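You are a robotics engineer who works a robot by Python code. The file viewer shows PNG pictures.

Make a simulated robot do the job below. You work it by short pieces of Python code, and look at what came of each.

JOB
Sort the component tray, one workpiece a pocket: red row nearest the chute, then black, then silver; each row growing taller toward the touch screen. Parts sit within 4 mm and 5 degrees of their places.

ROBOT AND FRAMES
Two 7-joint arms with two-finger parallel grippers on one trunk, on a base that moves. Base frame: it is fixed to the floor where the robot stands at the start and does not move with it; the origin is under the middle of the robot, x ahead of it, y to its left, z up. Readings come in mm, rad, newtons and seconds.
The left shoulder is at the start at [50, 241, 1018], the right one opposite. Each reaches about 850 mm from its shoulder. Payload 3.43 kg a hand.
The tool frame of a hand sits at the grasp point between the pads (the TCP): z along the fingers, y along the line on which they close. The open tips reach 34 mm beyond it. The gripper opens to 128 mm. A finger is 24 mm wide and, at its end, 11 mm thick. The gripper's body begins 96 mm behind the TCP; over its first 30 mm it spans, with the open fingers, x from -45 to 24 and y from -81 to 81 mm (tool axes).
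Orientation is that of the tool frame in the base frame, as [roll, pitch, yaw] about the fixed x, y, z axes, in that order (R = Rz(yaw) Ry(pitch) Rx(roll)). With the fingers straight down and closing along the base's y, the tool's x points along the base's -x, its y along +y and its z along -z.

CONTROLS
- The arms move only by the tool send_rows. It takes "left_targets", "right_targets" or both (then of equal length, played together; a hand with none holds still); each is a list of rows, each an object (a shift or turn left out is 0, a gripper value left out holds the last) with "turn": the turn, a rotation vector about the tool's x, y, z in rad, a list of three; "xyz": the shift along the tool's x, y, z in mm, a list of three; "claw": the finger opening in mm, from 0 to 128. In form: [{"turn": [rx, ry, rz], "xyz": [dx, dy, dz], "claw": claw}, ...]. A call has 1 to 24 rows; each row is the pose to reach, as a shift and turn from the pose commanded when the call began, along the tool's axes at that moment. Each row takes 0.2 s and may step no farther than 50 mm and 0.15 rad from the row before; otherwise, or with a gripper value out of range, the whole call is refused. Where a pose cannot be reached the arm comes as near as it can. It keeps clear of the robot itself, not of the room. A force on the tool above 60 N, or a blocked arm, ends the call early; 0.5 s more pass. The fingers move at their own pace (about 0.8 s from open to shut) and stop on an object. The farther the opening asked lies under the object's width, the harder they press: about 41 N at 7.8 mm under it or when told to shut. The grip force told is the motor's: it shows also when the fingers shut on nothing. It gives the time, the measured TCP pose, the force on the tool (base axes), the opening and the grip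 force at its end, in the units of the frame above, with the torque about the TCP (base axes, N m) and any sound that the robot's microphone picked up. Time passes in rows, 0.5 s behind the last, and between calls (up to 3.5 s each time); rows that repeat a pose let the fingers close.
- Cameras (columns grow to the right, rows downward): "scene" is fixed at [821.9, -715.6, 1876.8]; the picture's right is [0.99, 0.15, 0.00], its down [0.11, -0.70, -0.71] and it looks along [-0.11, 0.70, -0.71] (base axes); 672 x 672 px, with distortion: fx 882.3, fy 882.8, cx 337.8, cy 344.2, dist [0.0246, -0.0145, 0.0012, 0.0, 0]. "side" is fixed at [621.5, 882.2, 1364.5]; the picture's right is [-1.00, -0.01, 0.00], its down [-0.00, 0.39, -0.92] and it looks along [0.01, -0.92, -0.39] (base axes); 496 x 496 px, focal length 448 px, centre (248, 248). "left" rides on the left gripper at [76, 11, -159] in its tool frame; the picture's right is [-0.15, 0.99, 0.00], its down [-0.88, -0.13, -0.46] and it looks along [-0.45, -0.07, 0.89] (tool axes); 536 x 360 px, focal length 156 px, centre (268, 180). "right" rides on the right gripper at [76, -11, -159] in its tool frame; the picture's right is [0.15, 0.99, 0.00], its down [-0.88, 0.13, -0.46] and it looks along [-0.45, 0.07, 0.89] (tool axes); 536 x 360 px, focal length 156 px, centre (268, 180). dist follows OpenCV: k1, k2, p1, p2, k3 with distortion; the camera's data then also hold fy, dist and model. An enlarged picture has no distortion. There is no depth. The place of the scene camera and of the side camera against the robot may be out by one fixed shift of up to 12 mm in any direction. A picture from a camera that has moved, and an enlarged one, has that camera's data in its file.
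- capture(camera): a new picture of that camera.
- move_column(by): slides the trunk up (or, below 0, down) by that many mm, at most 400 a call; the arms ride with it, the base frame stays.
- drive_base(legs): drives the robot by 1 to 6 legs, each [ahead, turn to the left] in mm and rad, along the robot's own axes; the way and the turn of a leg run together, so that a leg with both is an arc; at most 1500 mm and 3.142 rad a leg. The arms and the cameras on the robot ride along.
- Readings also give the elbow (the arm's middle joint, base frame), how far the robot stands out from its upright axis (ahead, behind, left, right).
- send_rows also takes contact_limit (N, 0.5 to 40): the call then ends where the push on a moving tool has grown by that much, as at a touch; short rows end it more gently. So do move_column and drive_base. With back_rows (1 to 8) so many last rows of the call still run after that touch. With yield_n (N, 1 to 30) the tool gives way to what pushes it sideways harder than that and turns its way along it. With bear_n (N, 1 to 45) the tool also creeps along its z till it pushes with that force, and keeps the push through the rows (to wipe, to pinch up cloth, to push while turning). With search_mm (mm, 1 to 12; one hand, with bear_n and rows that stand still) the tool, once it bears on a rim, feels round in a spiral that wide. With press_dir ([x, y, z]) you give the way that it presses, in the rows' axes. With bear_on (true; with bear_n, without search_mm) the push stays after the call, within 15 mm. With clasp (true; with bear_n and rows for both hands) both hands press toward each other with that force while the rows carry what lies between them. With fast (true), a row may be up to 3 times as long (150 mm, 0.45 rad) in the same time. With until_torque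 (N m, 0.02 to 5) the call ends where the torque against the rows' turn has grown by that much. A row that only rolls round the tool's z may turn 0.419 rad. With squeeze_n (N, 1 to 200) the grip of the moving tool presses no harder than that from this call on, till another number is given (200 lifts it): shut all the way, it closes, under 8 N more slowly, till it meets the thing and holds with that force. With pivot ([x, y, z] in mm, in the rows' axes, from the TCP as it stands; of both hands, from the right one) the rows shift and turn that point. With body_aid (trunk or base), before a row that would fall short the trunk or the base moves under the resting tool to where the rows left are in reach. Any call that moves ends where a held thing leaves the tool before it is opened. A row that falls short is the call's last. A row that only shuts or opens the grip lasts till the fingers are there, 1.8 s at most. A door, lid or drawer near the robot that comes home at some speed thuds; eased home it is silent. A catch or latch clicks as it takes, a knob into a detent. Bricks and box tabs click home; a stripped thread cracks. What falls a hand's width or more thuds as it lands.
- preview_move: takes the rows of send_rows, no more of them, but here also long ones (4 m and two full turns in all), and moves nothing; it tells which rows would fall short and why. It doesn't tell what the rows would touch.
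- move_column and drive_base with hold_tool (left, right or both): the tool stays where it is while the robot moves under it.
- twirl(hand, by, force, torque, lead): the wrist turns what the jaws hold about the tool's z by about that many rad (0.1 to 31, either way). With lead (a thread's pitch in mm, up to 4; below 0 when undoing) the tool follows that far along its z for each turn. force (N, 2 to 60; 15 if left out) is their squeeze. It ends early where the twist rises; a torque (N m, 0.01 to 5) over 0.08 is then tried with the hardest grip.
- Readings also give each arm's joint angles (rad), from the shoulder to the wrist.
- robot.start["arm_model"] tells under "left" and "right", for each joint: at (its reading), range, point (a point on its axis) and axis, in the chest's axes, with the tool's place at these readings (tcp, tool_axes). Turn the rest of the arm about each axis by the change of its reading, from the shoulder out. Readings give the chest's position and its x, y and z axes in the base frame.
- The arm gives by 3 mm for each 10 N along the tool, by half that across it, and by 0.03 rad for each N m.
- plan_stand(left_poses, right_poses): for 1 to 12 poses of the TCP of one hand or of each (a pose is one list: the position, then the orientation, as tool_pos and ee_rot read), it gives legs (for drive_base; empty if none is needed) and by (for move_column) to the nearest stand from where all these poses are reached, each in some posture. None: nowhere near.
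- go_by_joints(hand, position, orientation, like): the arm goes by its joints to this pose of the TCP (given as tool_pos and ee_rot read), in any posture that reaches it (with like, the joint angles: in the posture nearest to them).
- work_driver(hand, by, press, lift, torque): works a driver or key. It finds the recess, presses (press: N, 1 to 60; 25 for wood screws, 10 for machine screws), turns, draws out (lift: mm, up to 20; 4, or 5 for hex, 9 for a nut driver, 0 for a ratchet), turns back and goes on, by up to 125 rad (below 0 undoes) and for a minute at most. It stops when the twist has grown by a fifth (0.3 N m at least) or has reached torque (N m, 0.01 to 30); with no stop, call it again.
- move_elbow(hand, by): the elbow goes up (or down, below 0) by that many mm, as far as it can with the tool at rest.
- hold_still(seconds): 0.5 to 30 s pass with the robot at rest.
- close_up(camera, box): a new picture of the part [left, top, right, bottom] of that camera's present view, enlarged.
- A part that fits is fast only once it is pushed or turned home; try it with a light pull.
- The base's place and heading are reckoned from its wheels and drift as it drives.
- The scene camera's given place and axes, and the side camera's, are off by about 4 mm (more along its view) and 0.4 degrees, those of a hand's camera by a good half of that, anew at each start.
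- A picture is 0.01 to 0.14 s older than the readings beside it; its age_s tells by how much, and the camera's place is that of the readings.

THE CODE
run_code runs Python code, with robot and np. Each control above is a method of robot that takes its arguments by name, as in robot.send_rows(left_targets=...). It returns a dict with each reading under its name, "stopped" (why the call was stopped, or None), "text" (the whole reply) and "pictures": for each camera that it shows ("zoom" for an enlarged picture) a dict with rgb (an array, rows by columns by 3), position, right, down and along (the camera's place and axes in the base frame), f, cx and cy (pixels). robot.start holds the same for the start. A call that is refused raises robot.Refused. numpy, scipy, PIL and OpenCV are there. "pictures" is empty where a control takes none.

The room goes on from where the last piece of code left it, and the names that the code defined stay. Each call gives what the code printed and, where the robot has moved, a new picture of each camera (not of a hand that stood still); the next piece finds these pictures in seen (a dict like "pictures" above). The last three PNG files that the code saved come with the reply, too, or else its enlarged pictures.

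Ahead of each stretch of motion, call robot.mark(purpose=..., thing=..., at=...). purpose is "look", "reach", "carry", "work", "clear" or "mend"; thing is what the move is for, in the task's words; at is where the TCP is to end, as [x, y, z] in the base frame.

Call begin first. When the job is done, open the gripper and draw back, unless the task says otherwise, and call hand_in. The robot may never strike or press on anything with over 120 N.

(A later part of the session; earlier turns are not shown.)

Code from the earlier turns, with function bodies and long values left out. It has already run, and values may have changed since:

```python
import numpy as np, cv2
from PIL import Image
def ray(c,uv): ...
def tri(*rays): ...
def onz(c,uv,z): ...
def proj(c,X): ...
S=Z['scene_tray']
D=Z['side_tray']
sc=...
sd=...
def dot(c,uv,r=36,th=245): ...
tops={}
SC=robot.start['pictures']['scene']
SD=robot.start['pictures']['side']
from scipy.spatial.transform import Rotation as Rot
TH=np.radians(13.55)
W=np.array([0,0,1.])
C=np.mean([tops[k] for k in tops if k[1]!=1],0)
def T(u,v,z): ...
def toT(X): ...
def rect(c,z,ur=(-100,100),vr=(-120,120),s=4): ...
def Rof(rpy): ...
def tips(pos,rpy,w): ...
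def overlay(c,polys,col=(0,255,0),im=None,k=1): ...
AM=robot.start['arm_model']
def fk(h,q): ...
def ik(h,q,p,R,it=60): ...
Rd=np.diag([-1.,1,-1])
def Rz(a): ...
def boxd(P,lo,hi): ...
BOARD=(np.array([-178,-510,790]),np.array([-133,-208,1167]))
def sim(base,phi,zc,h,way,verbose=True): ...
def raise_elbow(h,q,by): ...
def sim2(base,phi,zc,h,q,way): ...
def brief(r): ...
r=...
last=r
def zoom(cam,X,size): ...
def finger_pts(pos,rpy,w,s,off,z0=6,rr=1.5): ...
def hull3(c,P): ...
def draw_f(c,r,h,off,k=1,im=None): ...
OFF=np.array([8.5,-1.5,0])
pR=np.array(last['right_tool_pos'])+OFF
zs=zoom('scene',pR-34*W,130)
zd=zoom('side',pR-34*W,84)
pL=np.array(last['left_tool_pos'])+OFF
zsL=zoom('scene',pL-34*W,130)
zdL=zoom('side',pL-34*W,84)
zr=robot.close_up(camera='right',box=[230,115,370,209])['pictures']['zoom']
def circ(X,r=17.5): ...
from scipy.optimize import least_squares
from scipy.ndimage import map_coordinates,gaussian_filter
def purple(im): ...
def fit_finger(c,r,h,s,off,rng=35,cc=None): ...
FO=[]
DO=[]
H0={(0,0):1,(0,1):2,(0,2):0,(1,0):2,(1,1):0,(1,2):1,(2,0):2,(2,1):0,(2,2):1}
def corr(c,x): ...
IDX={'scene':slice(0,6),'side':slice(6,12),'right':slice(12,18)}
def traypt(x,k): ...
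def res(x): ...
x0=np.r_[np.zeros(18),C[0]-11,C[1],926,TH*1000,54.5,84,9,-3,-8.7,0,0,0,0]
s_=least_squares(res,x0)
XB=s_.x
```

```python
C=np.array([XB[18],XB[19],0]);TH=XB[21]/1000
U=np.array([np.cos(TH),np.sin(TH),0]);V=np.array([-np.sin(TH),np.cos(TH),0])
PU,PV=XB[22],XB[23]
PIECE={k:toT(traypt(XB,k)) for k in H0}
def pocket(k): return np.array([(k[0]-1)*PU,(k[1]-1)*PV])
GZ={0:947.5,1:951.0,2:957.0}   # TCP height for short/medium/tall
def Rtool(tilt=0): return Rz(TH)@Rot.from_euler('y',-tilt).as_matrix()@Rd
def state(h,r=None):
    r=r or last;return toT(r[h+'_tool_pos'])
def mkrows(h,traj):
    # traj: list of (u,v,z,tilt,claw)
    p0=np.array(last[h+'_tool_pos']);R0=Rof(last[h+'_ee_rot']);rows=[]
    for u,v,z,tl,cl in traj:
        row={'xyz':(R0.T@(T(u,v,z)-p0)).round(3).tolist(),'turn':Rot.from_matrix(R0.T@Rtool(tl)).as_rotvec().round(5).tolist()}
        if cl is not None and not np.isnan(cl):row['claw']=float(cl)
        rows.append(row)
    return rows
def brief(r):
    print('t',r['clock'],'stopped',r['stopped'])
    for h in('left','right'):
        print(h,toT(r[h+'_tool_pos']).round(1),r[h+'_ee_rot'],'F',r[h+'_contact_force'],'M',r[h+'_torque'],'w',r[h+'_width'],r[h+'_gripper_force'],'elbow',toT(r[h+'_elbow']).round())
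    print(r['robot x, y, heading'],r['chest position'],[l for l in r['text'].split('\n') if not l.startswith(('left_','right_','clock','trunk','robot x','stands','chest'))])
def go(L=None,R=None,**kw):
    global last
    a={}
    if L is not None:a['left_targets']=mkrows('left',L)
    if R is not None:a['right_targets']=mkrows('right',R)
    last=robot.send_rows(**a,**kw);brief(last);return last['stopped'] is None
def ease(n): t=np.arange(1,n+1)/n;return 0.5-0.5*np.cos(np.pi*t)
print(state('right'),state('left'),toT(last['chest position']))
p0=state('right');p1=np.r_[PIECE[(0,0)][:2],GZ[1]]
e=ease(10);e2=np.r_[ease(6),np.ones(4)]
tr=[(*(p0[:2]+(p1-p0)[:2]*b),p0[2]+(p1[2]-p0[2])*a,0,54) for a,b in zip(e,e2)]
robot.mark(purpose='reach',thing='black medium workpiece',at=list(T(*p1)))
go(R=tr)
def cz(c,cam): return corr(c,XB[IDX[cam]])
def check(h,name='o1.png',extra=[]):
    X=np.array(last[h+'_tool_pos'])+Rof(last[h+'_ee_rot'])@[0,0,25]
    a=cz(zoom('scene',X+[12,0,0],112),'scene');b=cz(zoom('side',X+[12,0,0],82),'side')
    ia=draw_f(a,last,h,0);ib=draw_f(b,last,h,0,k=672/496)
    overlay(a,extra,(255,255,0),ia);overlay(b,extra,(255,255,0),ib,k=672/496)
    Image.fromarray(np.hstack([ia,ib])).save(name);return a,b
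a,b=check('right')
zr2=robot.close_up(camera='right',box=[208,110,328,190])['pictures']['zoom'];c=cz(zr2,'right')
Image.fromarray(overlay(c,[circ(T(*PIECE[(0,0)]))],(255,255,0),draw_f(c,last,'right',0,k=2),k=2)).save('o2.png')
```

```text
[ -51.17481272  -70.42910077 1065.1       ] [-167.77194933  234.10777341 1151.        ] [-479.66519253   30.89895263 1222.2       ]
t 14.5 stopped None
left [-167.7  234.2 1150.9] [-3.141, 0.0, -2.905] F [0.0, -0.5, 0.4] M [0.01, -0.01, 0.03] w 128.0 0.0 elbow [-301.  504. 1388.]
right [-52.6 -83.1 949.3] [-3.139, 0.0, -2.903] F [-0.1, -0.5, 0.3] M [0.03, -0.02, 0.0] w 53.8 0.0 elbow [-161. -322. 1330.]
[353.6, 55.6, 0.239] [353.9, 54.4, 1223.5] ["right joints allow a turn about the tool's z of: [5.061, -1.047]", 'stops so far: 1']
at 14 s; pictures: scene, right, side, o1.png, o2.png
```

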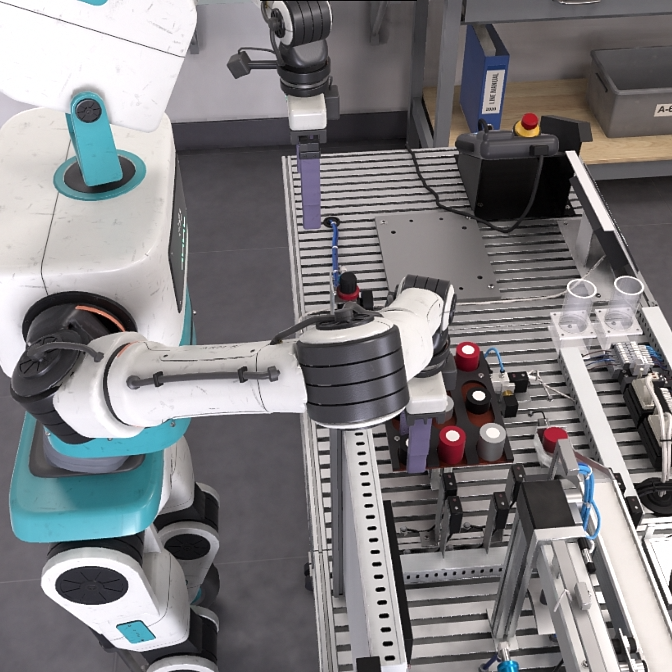

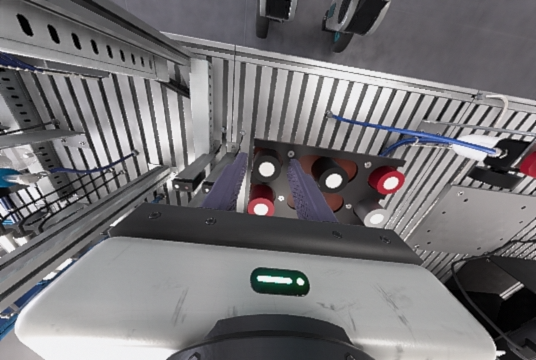

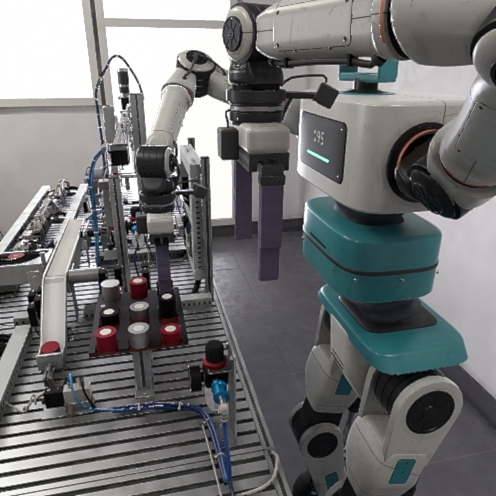

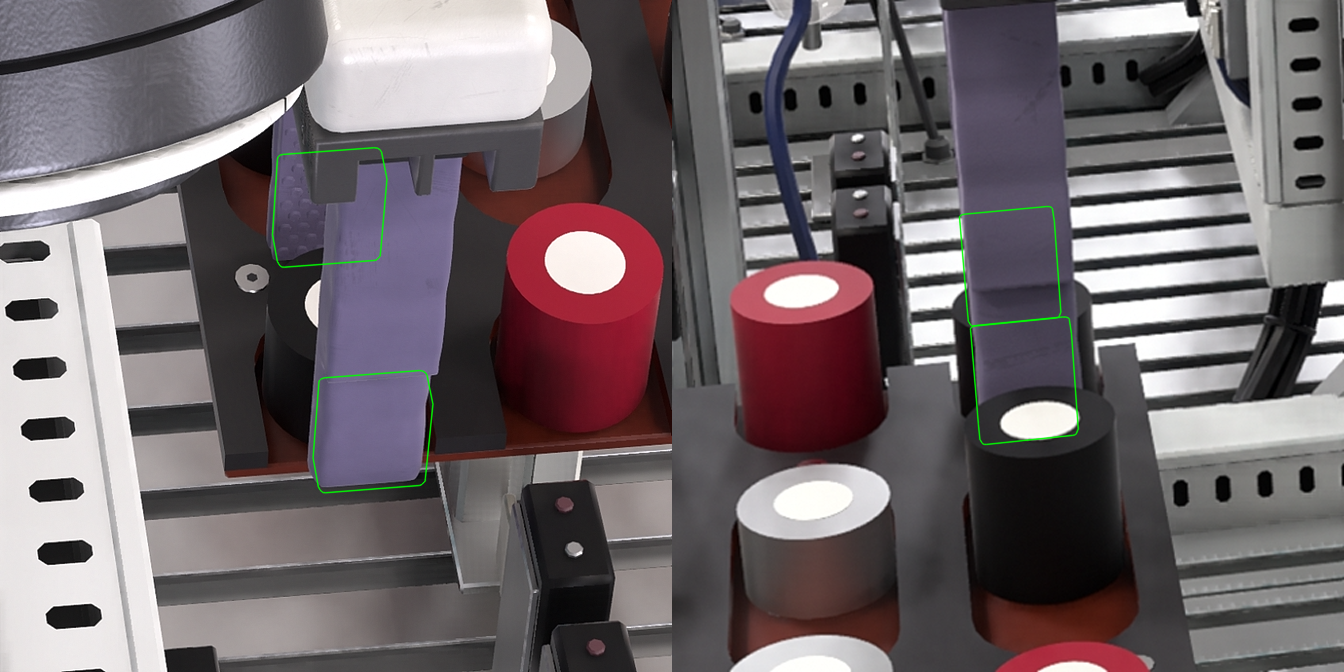

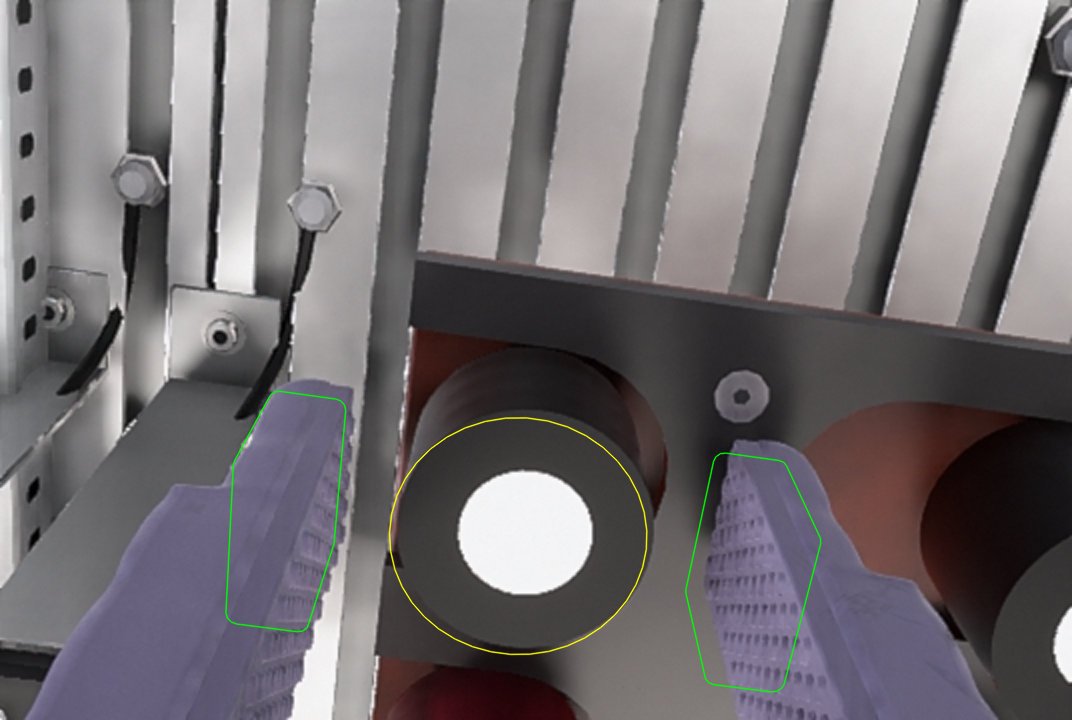

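```python
CMD={'right':(T(*p1),Rtool(0)),'left':(np.array([609.1,326.1,1151.0]),Rof(last['left_ee_rot']))}
def mkrows(h,traj):
    p0,R0=CMD[h];rows=[]
    for u,v,z,tl,cl in traj:
        row={'xyz':(R0.T@(T(u,v,z)-p0)).round(3).tolist(),'turn':Rot.from_matrix(R0.T@Rtool(tl)).as_rotvec().round(5).tolist()}
        if cl is not None and not np.isnan(cl):row['claw']=float(cl)
        rows.append(row)
    return rows
def go(L=None,R=None,**kw):
    global last
    a={}
    if L is not None:a['left_targets']=mkrows('left',L)
    if R is not None:a['right_targets']=mkrows('right',R)
    last=robot.send_rows(**a,**kw);brief(last)
    for h,t in(('left',L),('right',R)):
        if last['stopped'] is not None: CMD[h]=(np.array(last[h+'_tool_pos']),Rof(last[h+'_ee_rot']))
        elif t is not None: CMD[h]=(T(*t[-1][:3]),Rtool(t[-1][3]))
    print('   err',{h:(state(h)-cmd(h)).round(1).tolist() for h in CMD})
    return last['stopped'] is None
def cmd(h): return toT(CMD[h][0])
def curve(pts,rad):
    pts=[np.array(p,float) for p in pts];out=[pts[0]]
    if np.isscalar(rad):rad=[(rad,rad)]*(len(pts)-2)
    for i in range(1,len(pts)-1):
        a,b,c=pts[i-1:i+2];la=np.linalg.norm((b-a)[:3]);lc=np.linalg.norm((c-b)[:3]);r1,r2=rad[i-1]
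        A=b+(a-b)*min(r1/la,1 if i==1 else .5);B=b+(c-b)*min(r2/lc,1 if i==len(pts)-2 else .5)
        out+=[(1-t)**2*A+2*t*(1-t)*b+t*t*B for t in np.linspace(0,1,16)]
    return np.array(out+[pts[-1]])
def path(pts,rad=20,n=None,vmax=40,ra=3,rd=4,claw=np.nan):
    pts=[list(p)+[0]*(4-len(p)) for p in pts]
    P=curve(pts,rad);s=np.r_[0,np.cumsum(np.linalg.norm(np.diff(P[:,:3],axis=0),axis=1)+1e-9)]
    def prof(n):
        i=np.arange(n)+.5;return np.minimum(1,np.minimum(i/ra,(n-i)/rd))
    if n is None:
        n=2
        while prof(n).sum()*vmax<s[-1]:n+=1
    w=np.cumsum(prof(n));w=w/w[-1]*s[-1]
    return [(*[np.interp(x,s,P[:,k]) for k in range(4)],claw) for x in w]
def hold(p,n=1,claw=np.nan): p=list(p)+[0]*(4-len(p));return [(*p[:4],claw)]*n
def pad(A,B):
    n=max(len(A),len(B));return A+[A[-1]]*(n-len(A)),B+[B[-1]]*(n-len(B))
def simrows(h,traj):
    Rb=np.array(Rz(last['robot x, y, heading'][2]));o=np.array(last['chest position']);q=np.array(last[h+'_joint angles']);out=[];em=0;lm=9
    lo,hi=np.array(AM[h]['range']).T
    for t in traj:
        q,e=ik(h,q,Rb.T@(T(*t[:3])-o),Rb.T@Rtool(t[3]));em=max(em,e);lm=min(lm,(q-lo).min(),(hi-q).min())
        P,_,pts,_=fk(h,q);pts=toT(pts@Rb.T+o);P=toT(Rb@P+o)
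        out.append(np.vstack([np.linspace(pts[1],pts[3],12),np.linspace(pts[3],pts[5],12),np.linspace(pts[5],P,10)]))
    out=np.array(out);print(h,len(traj),'rows; ik err',round(em,4),'limit margin',round(lm,2),'board',boxd(out,*BOARD).min().round(),'q end',q.round(2))
    return out
def vet(L,R):
    a=simrows('left',L);b=simrows('right',R)
    print('arm gap',np.linalg.norm(a[:,:,None]-b[:,None],axis=-1).min((1,2)).round())
WR=(-60,-285,1105);WL=(-20,290,1045)
GRIP=29;OPEN=54
g=cmd('right');GR={'right':state('right')-np.r_[PIECE[(0,0)][:2],0]}
R=path([g,(g[0],g[1],1105),WR],[(90,70)])
q=np.r_[PIECE[(1,1)][:2],GZ[0]+1]
L=hold(cmd('left'),2,OPEN)+path([cmd('left'),(q[0],q[1],1020),q],[(60,35)],claw=OPEN)
L,R=pad(L,R);vet(L,R)
robot.mark(purpose='carry',thing='black medium workpiece',at=list(T(*WR)))
ok=go(R=hold(g,1,GRIP))
if ok and 30<last['right_width']<37:
    go(L=L,R=R)
    a,b=check('left')
    zl=robot.close_up(camera='left',box=[208,110,328,190])['pictures']['zoom']
    Image.fromarray(overlay(zl,[circ(T(*PIECE[(1,1)]))],(255,255,0),draw_f(zl,last,'left',0,k=2),k=2)).save('o2.png')
```

```text
left 16 rows; ik err 0.0001 limit margin 0.31 board 239.0 q end [ 1.84 -0.05 -2.1   1.28 -1.12  1.16 -1.99]
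right 16 rows; ik err 0.0 limit margin 0.35 board 73.0 q end [ 2.39  1.02 -2.22  1.87 -1.17  1.54 -2.43]
arm gap [338. 338. 332. 319. 305. 304. 311. 319. 325. 321. 310. 293. 283. 283. 283. 283.]
t 15.4 stopped None
left [-167.8  234.1 1151. ] [-3.141, 0.0, -2.905] F [0.4, 1.0, -0.3] M [-0.01, 0.02, 0.01] w 128.0 0.1 elbow [-301.  504. 1388.]
right [-52.6 -83.2 949.3] [-3.139, 0.0, -2.903] F [1.1, 0.0, 0.7] M [0.0, -0.01, -0.01] w 33.6 23.9 elbow [-161. -322. 1330.]
[353.6, 55.6, 0.239] [353.9, 54.3, 1223.5] ["right joints allow a turn about the tool's z of: [5.061, -1.047]", 'stops so far: 1']
   err {'right': [1.6, 0.4, -1.7], 'left': [0.0, 0.0, 0.0]}
t 19.0 stopped None
left [ -1.7  -6.2 949.1] [-3.141, 0.0, -2.905] F [0.0, 0.0, -0.3] M [0.0, 0.0, -0.02] w 54.2 0.2 elbow [-127.  241. 1296.]
right [ -60.1 -286.6 1104.5] [-3.139, 0.0, -2.903] F [-0.4, 0.4, -0.2] M [0.0, -0.01, 0.02] w 33.6 24.3 elbow [-296. -470. 1332.]
[353.6, 55.5, 0.239] [354.5, 55.4, 1223.1] ["left joints allow a turn about the tool's z of: [1.047, -3.142]", "right joints allow a turn about the tool's z of: [5.411, -0.524]", 'stops so far: 1']
   err {'right': [-0.1, -1.6, -0.5], 'left': [-0.6, 2.5, 0.6]}
at 19 s; pictures: scene, right, left, side, o1.png, o2.png
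```

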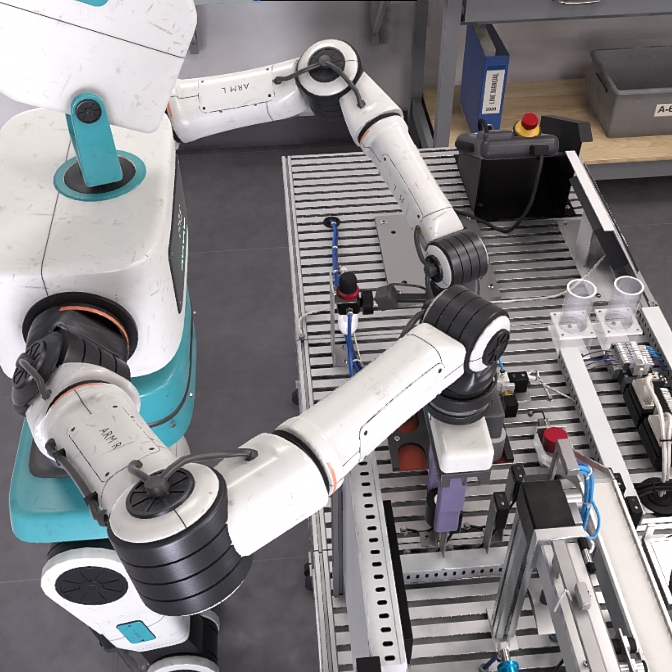

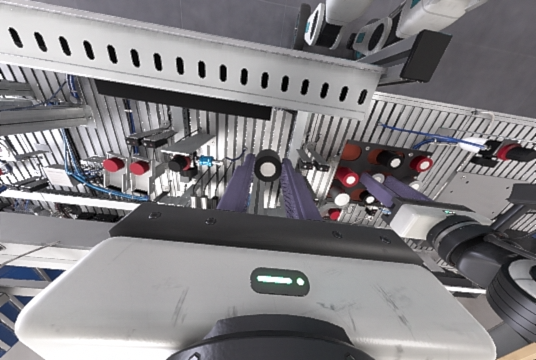

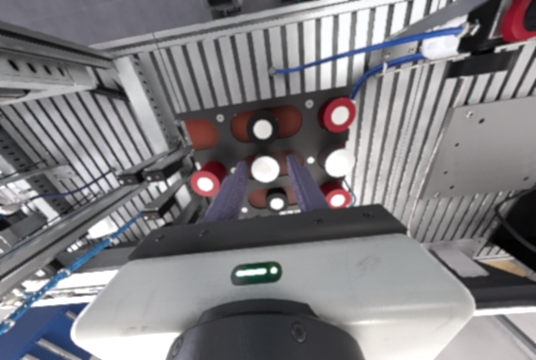

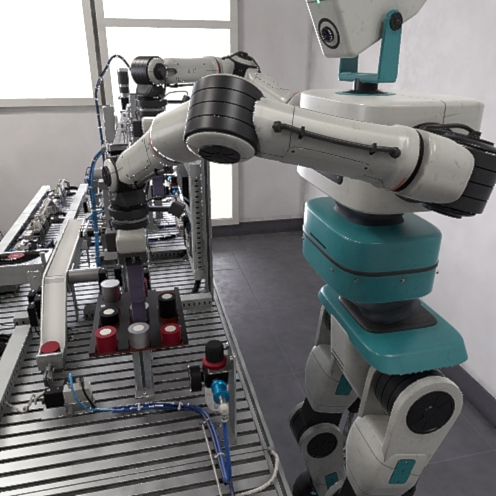

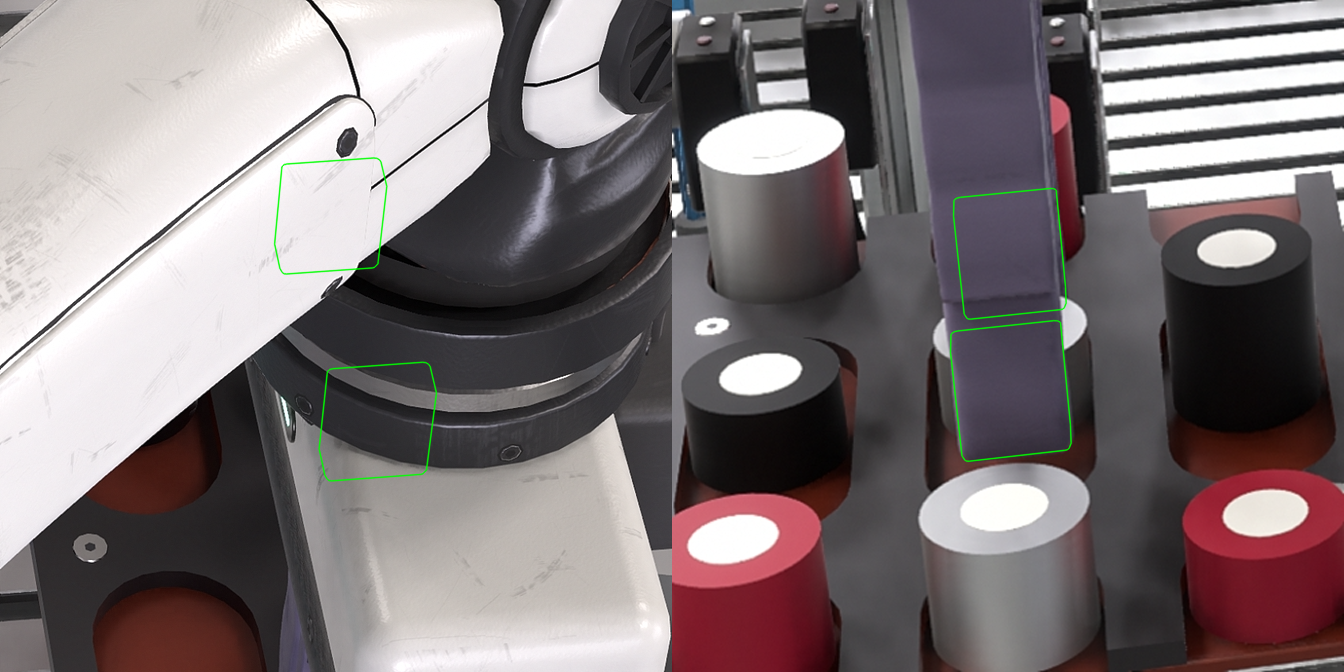

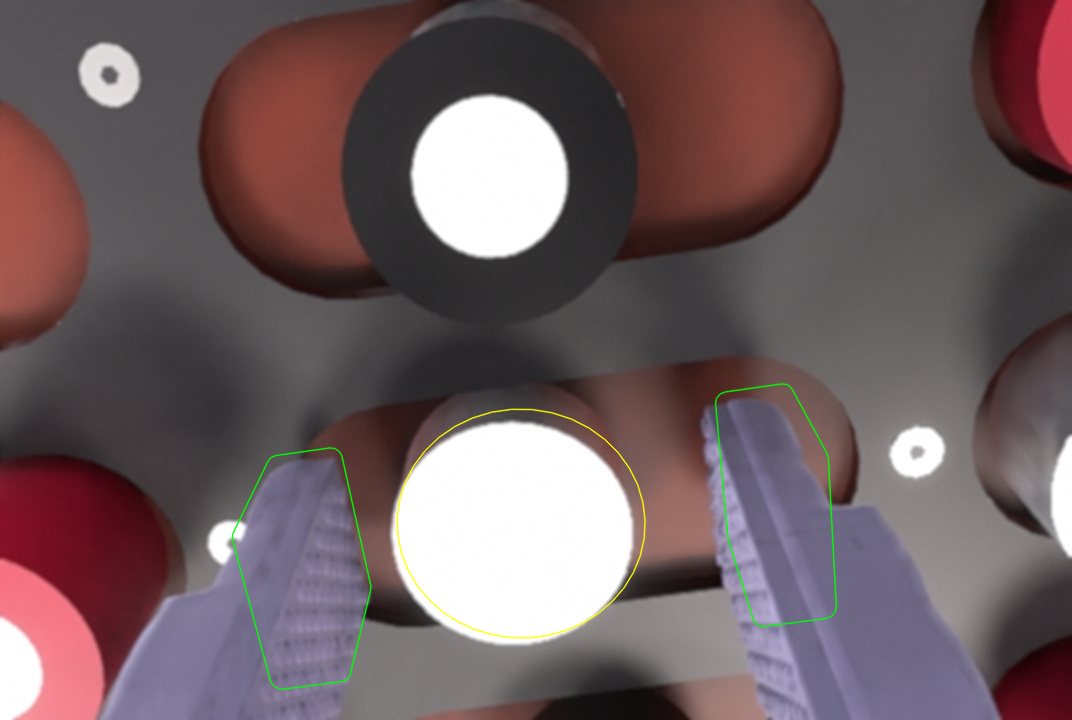

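```python
TOPZ=[XB[20],XB[20]+XB[24],XB[20]+2*XB[24]];FLOOR=TOPZ[0]-21
COL={(0,0):'black',(0,1):'black',(0,2):'red',(1,0):'red',(1,1):'silver',(1,2):'silver',(2,0):'silver',(2,1):'black',(2,2):'red'}
TRAY={k:dict(col=COL[k],h=H0[k],p=PIECE[k][:2].copy()) for k in H0}
HELD={'right':TRAY.pop((0,0)),'left':None}
GR['right']=np.array([1.6,0,949.3])
def nm(pc): return f"{pc['col']} {['short','medium','tall'][pc['h']]} workpiece"
def dest(pc): return ({'silver':0,'black':1,'red':2}[pc['col']],pc['h'])
def clearance(h,traj,held,w,skip=()):
    P=np.array([cmd(h)]+[t[:3] for t in traj]);tt=np.arange(0,len(P)-1+1e-6,.1)
    P=np.stack([np.interp(tt,np.arange(len(P)),P[:,k]) for k in range(3)],1)
    P=gaussian_filter(P,(5,0),mode='nearest');m=99
    for k,pc in TRAY.items():
        if k in skip:continue
        d=P[:,:2]-pc['p'];top=TOPZ[pc['h']]
        for s in(-1,1):
            dh=np.hypot(np.maximum(0,abs(d[:,0])-12),np.maximum(0,abs(d[:,1]+s*(w/2+5.5))-5.5))-17.5
            m=min(m,np.maximum(dh,P[:,2]-34-top).min())
        if held: m=min(m,np.maximum(np.hypot(*d.T)-35,P[:,2]-(GR[h][2]-FLOOR)-top).min())
    print(h,'least gap to other pieces',round(m,1));return m
def grip(h,k,tilt=0):
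    pc=TRAY[k];robot.mark(purpose='reach',thing=nm(pc),at=list(CMD[h][0]))
    ok=go(**{h[0].upper():hold([*cmd(h),tilt],1,GRIP)})
    assert ok and 31<last[h+'_width']<36.5 and last[h+'_gripper_force']>12
    s=state(h);GR[h]=np.array([s[0]-pc['p'][0],0,s[2]]);HELD[h]=TRAY.pop(k);print('   grasp',GR[h].round(1))
def placepos(h): return np.r_[pocket(dest(HELD[h])),0]+GR[h]
def hop(h,tilt=0,lift=58):
    a=cmd(h);b=placepos(h);z=b[2]+lift
    tr=path([[*a,tilt],[a[0],a[1],z,tilt],[b[0],b[1],z,tilt],[b[0],b[1],b[2]+12,tilt]],[(28,25),(25,28)],vmax=30)
    simrows(h,tr);assert clearance(h,tr,True,34)>6
    robot.mark(purpose='carry',thing=nm(HELD[h]),at=list(T(*b)))
    assert go(**{h[0].upper():tr})
def handpic(h,name='o2.png'):
    z=robot.close_up(camera=h,box=[208,120,328,200])['pictures']['zoom']
    b=cz(zoom('side',np.array(last[h+'_tool_pos'])+[12,0,-30],82),'side')
    Image.fromarray(np.hstack([cv2.resize(z['rgb'],None,fx=600/360,fy=600/360,interpolation=cv2.INTER_CUBIC),cv2.resize(b['rgb'],(600,600),interpolation=cv2.INTER_CUBIC)])).save(name);return z,b
grip('left',(1,1));hop('left')
print('off target',(state('left')-placepos('left')).round(1))
handpic('left');
```

```text
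t 19.8 stopped None
left [ -0.4  -7.3 949.1] [-3.141, 0.0, -2.905] F [-0.1, -0.3, 0.1] M [0.01, -0.01, 0.02] w 33.7 23.8 elbow [-128.  242. 1298.]
right [ -60.  -286.5 1104.5] [-3.139, 0.0, -2.903] F [0.5, -0.5, -0.7] M [0.0, 0.0, 0.02] w 33.6 24.4 elbow [-299. -471. 1333.]
[353.6, 55.6, 0.239] [354.4, 55.4, 1223.1] ["left joints allow a turn about the tool's z of: [1.047, -3.142]", 'stops so far: 1']
   err {'right': [-0.0, -1.5, -0.5], 'left': [0.7, 1.4, 0.6]}
   grasp [  0.7   0.  949.1]
left 10 rows; ik err 0.0 limit margin 0.17 board 148.0 q end [ 1.88 -0.24 -2.05  1.25 -1.08  1.18 -1.83]
left least gap to other pieces 12.5
t 22.3 stopped None
left [-53.  -84.5 960.7] [-3.141, 0.0, -2.905] F [0.2, 0.1, -0.8] M [-0.01, -0.03, 0.03] w 33.7 24.2 elbow [-142.  183. 1302.]
right [ -60.2 -286.7 1104.2] [-3.139, 0.0, -2.903] F [-0.6, 0.0, -0.5] M [-0.02, -0.01, 0.0] w 33.6 23.7 elbow [-299. -471. 1333.]
[353.6, 55.6, 0.239] [354.5, 55.3, 1222.9] ["left joints allow a turn about the tool's z of: [1.222, -1.047]", 'stops so far: 1']
   err {'right': [-0.2, -1.7, -0.8], 'left': [0.5, -0.8, -0.4]}
off target [ 0.5 -0.8 11.6]
at 22 s; pictures: scene, left, side, o2.png
```

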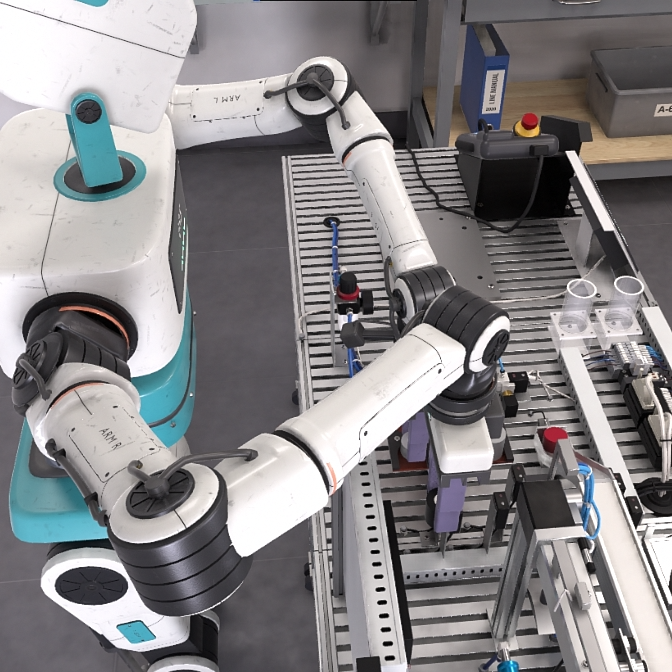

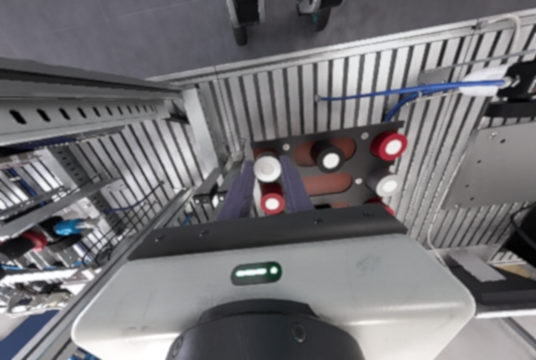

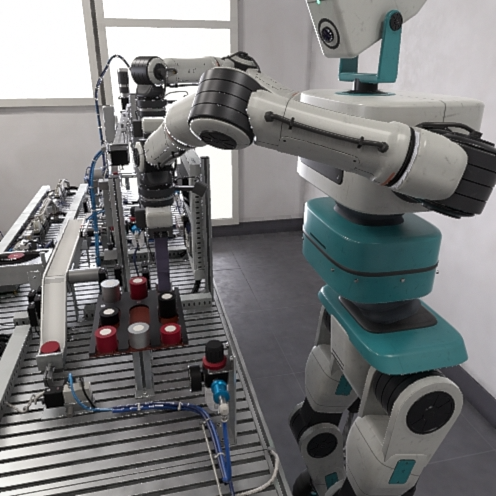

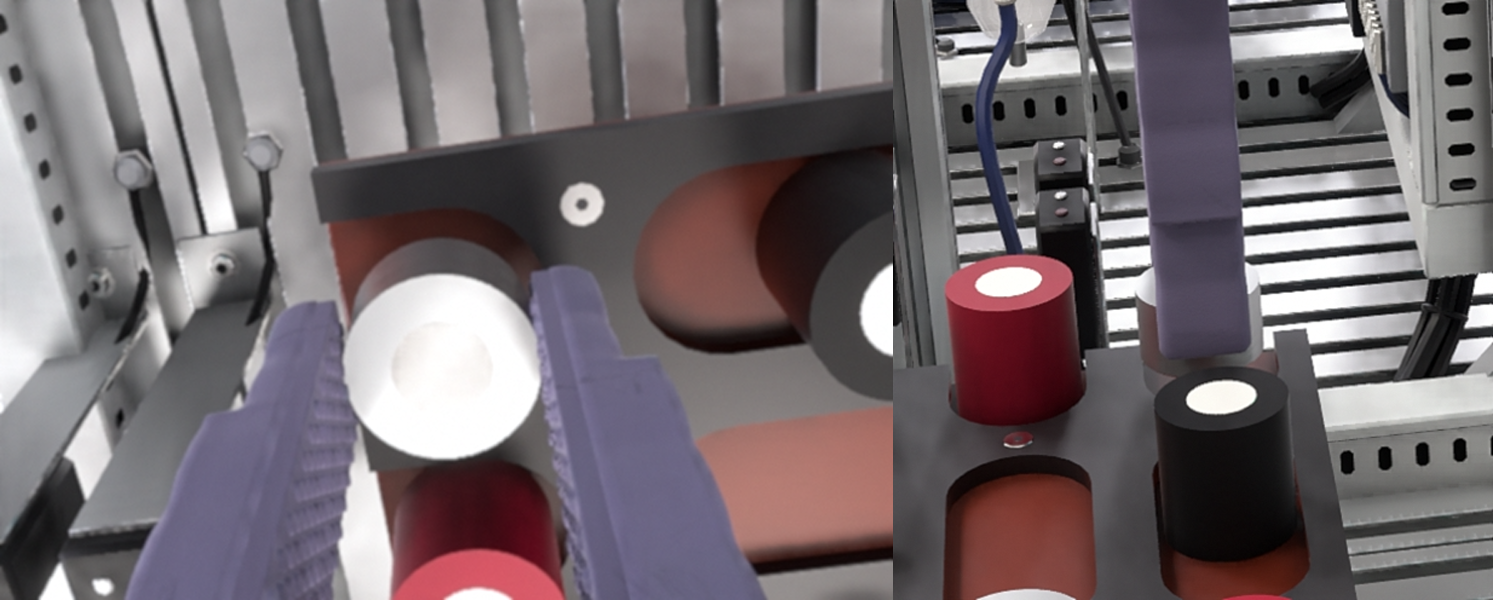

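```python
def lower(h,tilt=0,gain=0.8):
    a=cmd(h);d=placepos(h)-state(h);b=a+np.r_[d[:2]*gain,d[2]-0.2]
    tr=[(*(a[:2]+(b-a)[:2]*s),a[2]+(b-a)[2]*t,tilt,np.nan) for s,t in[(0.9,0.3),(1,0.7),(1,1)]]
    robot.mark(purpose='carry',thing=nm(HELD[h]),at=list(T(*placepos(h))))
    ok=go(**{h[0].upper():tr},contact_limit=10)
    d=state(h)-placepos(h);print('   seated off',d.round(1))
    return d[2]<1.5 and abs(d[0])<1.8 and abs(d[1])<2
def release(h,tilt=0):
    pc=HELD[h];robot.mark(purpose='clear',thing=nm(pc),at=list(CMD[h][0]))
    pc['p']=(state(h)-GR[h])[:2]
    assert go(**{h[0].upper():hold([*cmd(h),tilt],1,OPEN)})
    TRAY[dest(pc)]=pc;HELD[h]=None
def nextpiece(h,k,t0=0,t1=0):
    pc=TRAY[k];a=cmd(h);b=np.r_[pc['p'],GZ[pc['h']]+1];z=1000
    if t1: b[0]-=np.tan(t1)*(b[2]-TOPZ[pc['h']]+10)
    tr=path([[*a,t0],[a[0],a[1],z,t0],[b[0],b[1],z,t1],[*b,t1]],[(24,25),(25,24)],vmax=32)
    simrows(h,tr);assert clearance(h,tr,False,OPEN)>5
    robot.mark(purpose='reach',thing=nm(pc),at=list(T(*b)))
    assert go(**{h[0].upper():tr})
if lower('left'):
    release('left');nextpiece('left',(0,1))
handpic('left');
```

```text
t 23.3 stopped None
left [-52.9 -82.1 951.3] [-3.141, 0.0, -2.907] F [-3.6, -0.2, 6.2] M [0.03, 0.03, 0.03] w 33.7 24.7 elbow [-144.  181. 1301.]
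right [ -61.3 -286.1 1104.7] [-3.139, 0.0, -2.903] F [0.7, -0.3, 0.0] M [-0.02, -0.02, -0.01] w 33.6 23.8 elbow [-299. -471. 1333.]
[353.6, 55.5, 0.239] [353.9, 55.3, 1222.9] ["left joints allow a turn about the tool's z of: [1.222, -1.047]", 'stops so far: 1']
   err {'right': [-1.3, -1.1, -0.3], 'left': [1.1, 1.0, 2.0]}
   seated off [0.7 1.6 2.2]
at 23 s; pictures: scene, left, side, o2.png
```

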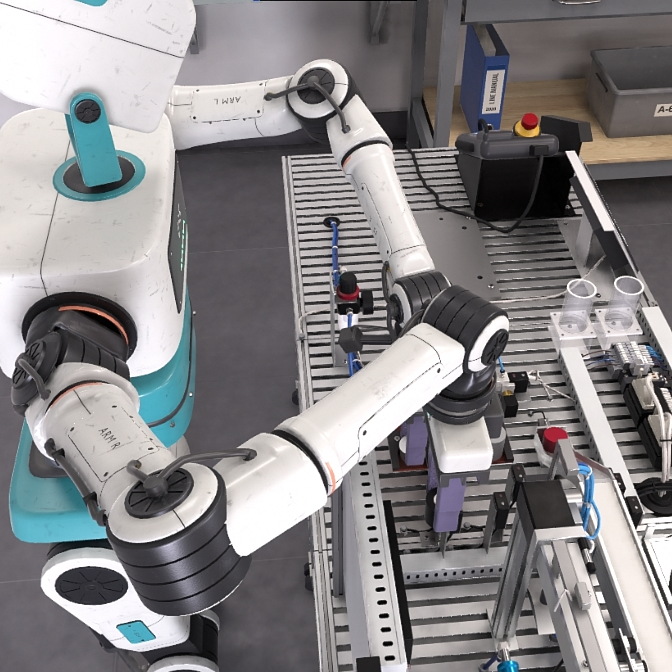

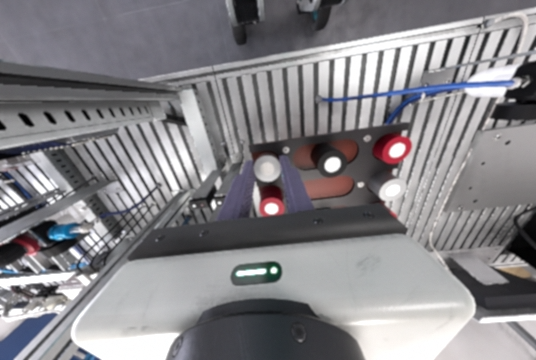

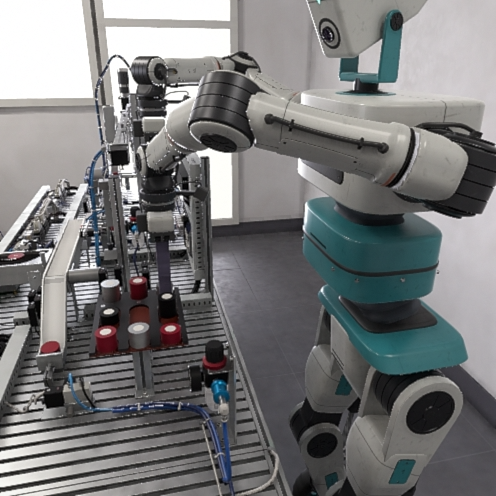

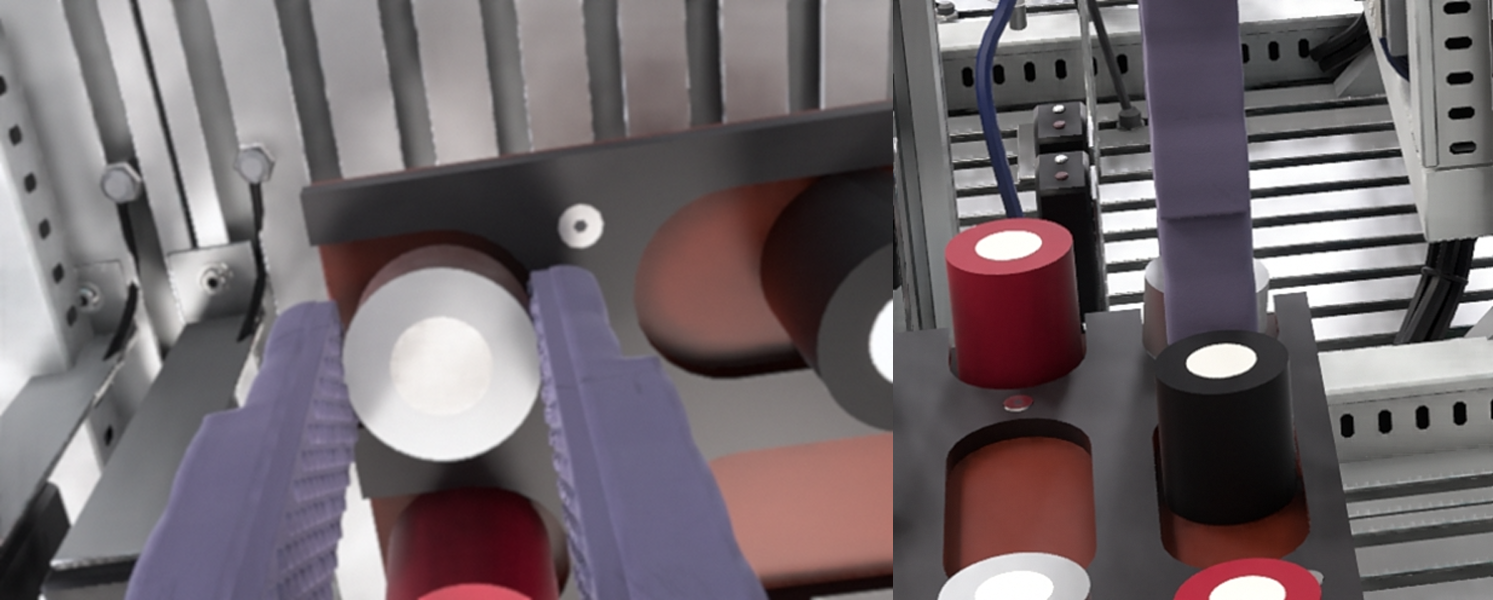

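```python
import os,glob,json
print(sorted(os.listdir('.'))[-24:])
zl3=robot.close_up(camera='left',box=[238,135,328,195])['pictures']['zoom']
zs3=robot.close_up(camera='scene',box=[370,390,460,480])['pictures']['zoom']
zr3=robot.close_up(camera='right',box=[320,125,410,185])['pictures']['zoom']
```

```text
['.link', '.mark', '.new', '.shown', 'now.json', 'o1.png', 'o2.png', 'o3.png', 'pics', 'printed.txt', 'rect.png']
at 23 s; pictures: 059_zoom.png, 060_zoom.png, 061_zoom.png
```

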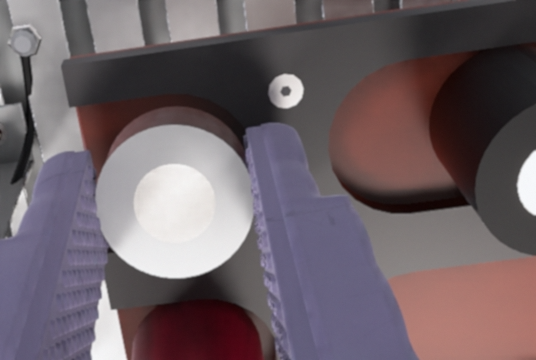

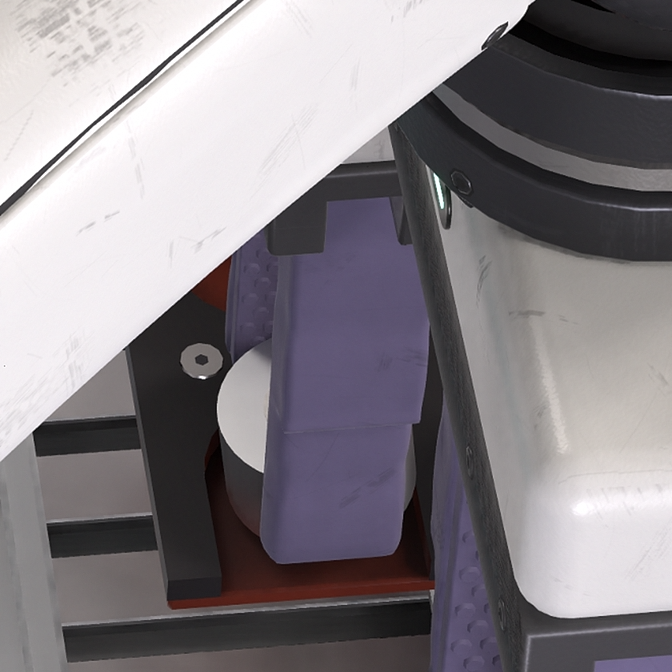

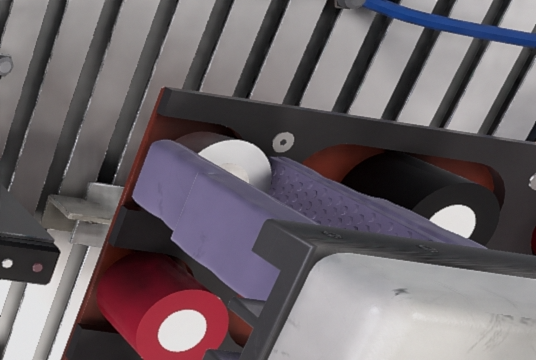

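```python
c=cz(zs3,'scene')
PLATE=910.2
print('near rim',toT(onz(c,(205,480),PLATE)).round(1),toT(onz(c,(219,576),PLATE)).round(1),'far rim',toT(onz(c,(415,492),PLATE)).round(1),toT(onz(c,(429,556),PLATE)).round(1),'screw',toT(onz(c,(201.5,360),PLATE)).round(1))
print('top near edge',toT(onz(c,(217.5,410),926)).round(1))
Sc=cz(S,'scene');Dc=cz(D,'side')
for n,a_,b_ in [('x-y+',(40,140),(449,354)),('x+y+',(496,109),(37,405)),('x-y-',(113,599),(406,133)),('x+y-',(625,561),(76,163))]:
    X,e=tri(ray(Sc,a_),ray(Dc,b_));print(n,toT(X).round(1),np.round(e,1))
print('screw',toT(tri(ray(Sc,(134.5,475.5)),ray(cz(zr,'right'),(181,73)))[0]).round(1))
def rect(c,z,ur=(-100,100),vr=(-120,120),s=4):
    us=np.arange(ur[0],ur[1],1/s)+.5/s;vs=np.arange(vr[1],vr[0],-1/s)-.5/s
    uu,vv=np.meshgrid(us,vs)
    p=proj(c,C+uu[...,None]*U+vv[...,None]*V+z*W).astype(np.float32)-0.5
    return cv2.remap(c['rgb'],p[...,0],p[...,1],cv2.INTER_CUBIC)
im=(255*(rect(Sc,PLATE)/255.)**0.65).astype(np.uint8)
for k in PIECE: cv2.circle(im,(int(((PIECE[k][0]+100)*4-.5)*16),int(((120-PIECE[k][1])*4-.5)*16)),int(17.4*64),(0,255,0),1,cv2.LINE_AA,4)
Image.fromarray(im).save('rect.png')
print(fit_finger(zs3,last,'left',-1,np.zeros(3),rng=15,cc=c)[2:])
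s=state('left');ctr=T(s[0]-0.7,s[1],0)
ex=[circ(ctr+W*(TOPZ[0]+2.2)),circ(ctr+W*(FLOOR+2.2))]
c2=dict(c);c2['rgb']=(255*(c['rgb']/255.)**0.65).astype(np.uint8)
im=overlay(c2,ex,(255,255,0),draw_f(c2,last,'left',0,k=2),k=2)[560:1260,240:940]
Image.fromarray(im).save('o1.png')
```

```text
near rim [-73.4 -81.7 910.2] [ -73.9 -103.7  910.2] far rim [-35.6 -88.1 910.2] [ -35.4 -102.8  910.2] screw [-70.2 -53.7 910.2]
top near edge [-71.2 -78.3 926. ]
x-y+ [-83.  103.8 909.8] [0.2 0.2]
x+y+ [ 83.1 103.2 909.9] [0.6 0.6]
x-y- [ -83.1 -102.9  909.3] [0.8 0.8]
x+y- [  82.7 -104.3  910.5] [0. 0.]
screw [-70.1 -53.9 910.3]
(array([-6.5, -7. ]), np.float64(0.6288251721830067))
at 23 s; pictures: rect.png, o1.png
```

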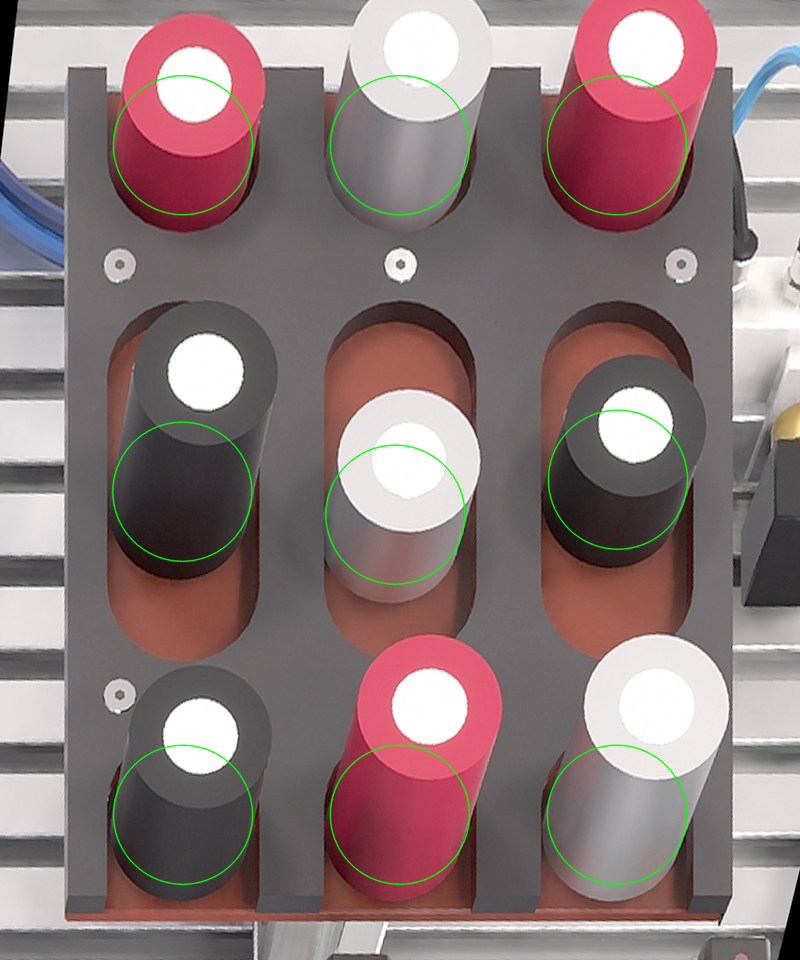

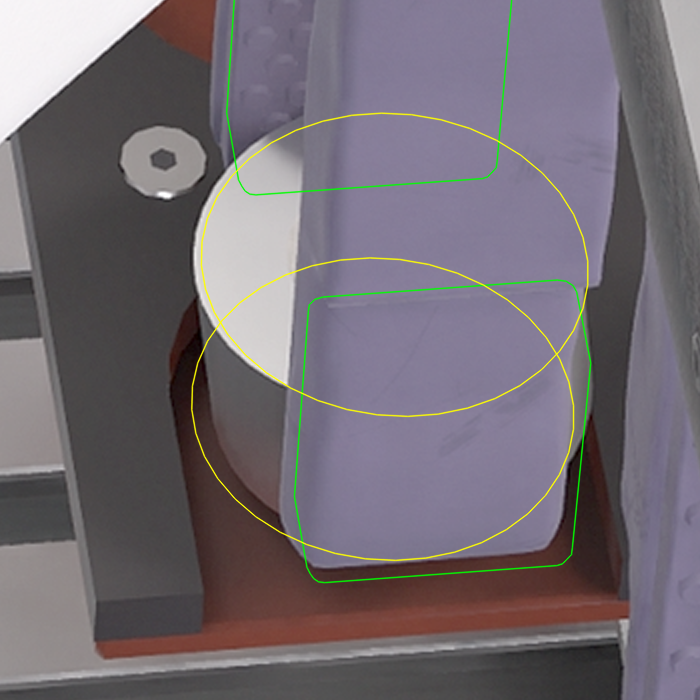

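```python
robot.mark(purpose='mend',thing='silver short workpiece',at=list(T(-54.3,-83.8,949)))
go(L=[(-55.6,-84.4,950.0,0,np.nan),(-55.9,-84.6,949.3,0,np.nan),(-55.4,-84.6,948.6,0,np.nan)],contact_limit=12)
zs3=robot.close_up(camera='scene',box=[370,390,460,480])['pictures']['zoom'];c=cz(zs3,'scene')
ctr=T(*pocket((0,0)),0)
ex=[circ(ctr+W*(TOPZ[0])),circ(ctr+W*(FLOOR))]
c2=dict(c);c2['rgb']=(255*(c['rgb']/255.)**0.65).astype(np.uint8)
im=overlay(c2,ex,(255,255,0),draw_f(c2,last,'left',0,k=2),k=2)[560:1260,240:940]
Image.fromarray(im).save('o1.png')
handpic('left');
```

```text
t 24.2 stopped None
left [-55.9 -83.  952.2] [-3.141, -0.001, -2.907] F [-0.9, -0.5, 4.8] M [-0.03, 0.09, 0.0] w 33.7 24.4 elbow [-144.  182. 1294.]
right [ -61.1 -286.2 1104.7] [-3.139, 0.0, -2.903] F [0.1, 0.6, 0.1] M [-0.02, 0.01, 0.0] w 33.6 24.5 elbow [-299. -471. 1333.]
[353.6, 55.5, 0.239] [354.2, 55.3, 1222.8] ["left joints allow a turn about the tool's z of: [1.222, -1.047]", 'stops so far: 1']
   err {'right': [-1.1, -1.2, -0.3], 'left': [-0.5, 1.6, 3.6]}
at 24 s; pictures: scene, side, o1.png, o2.png
```

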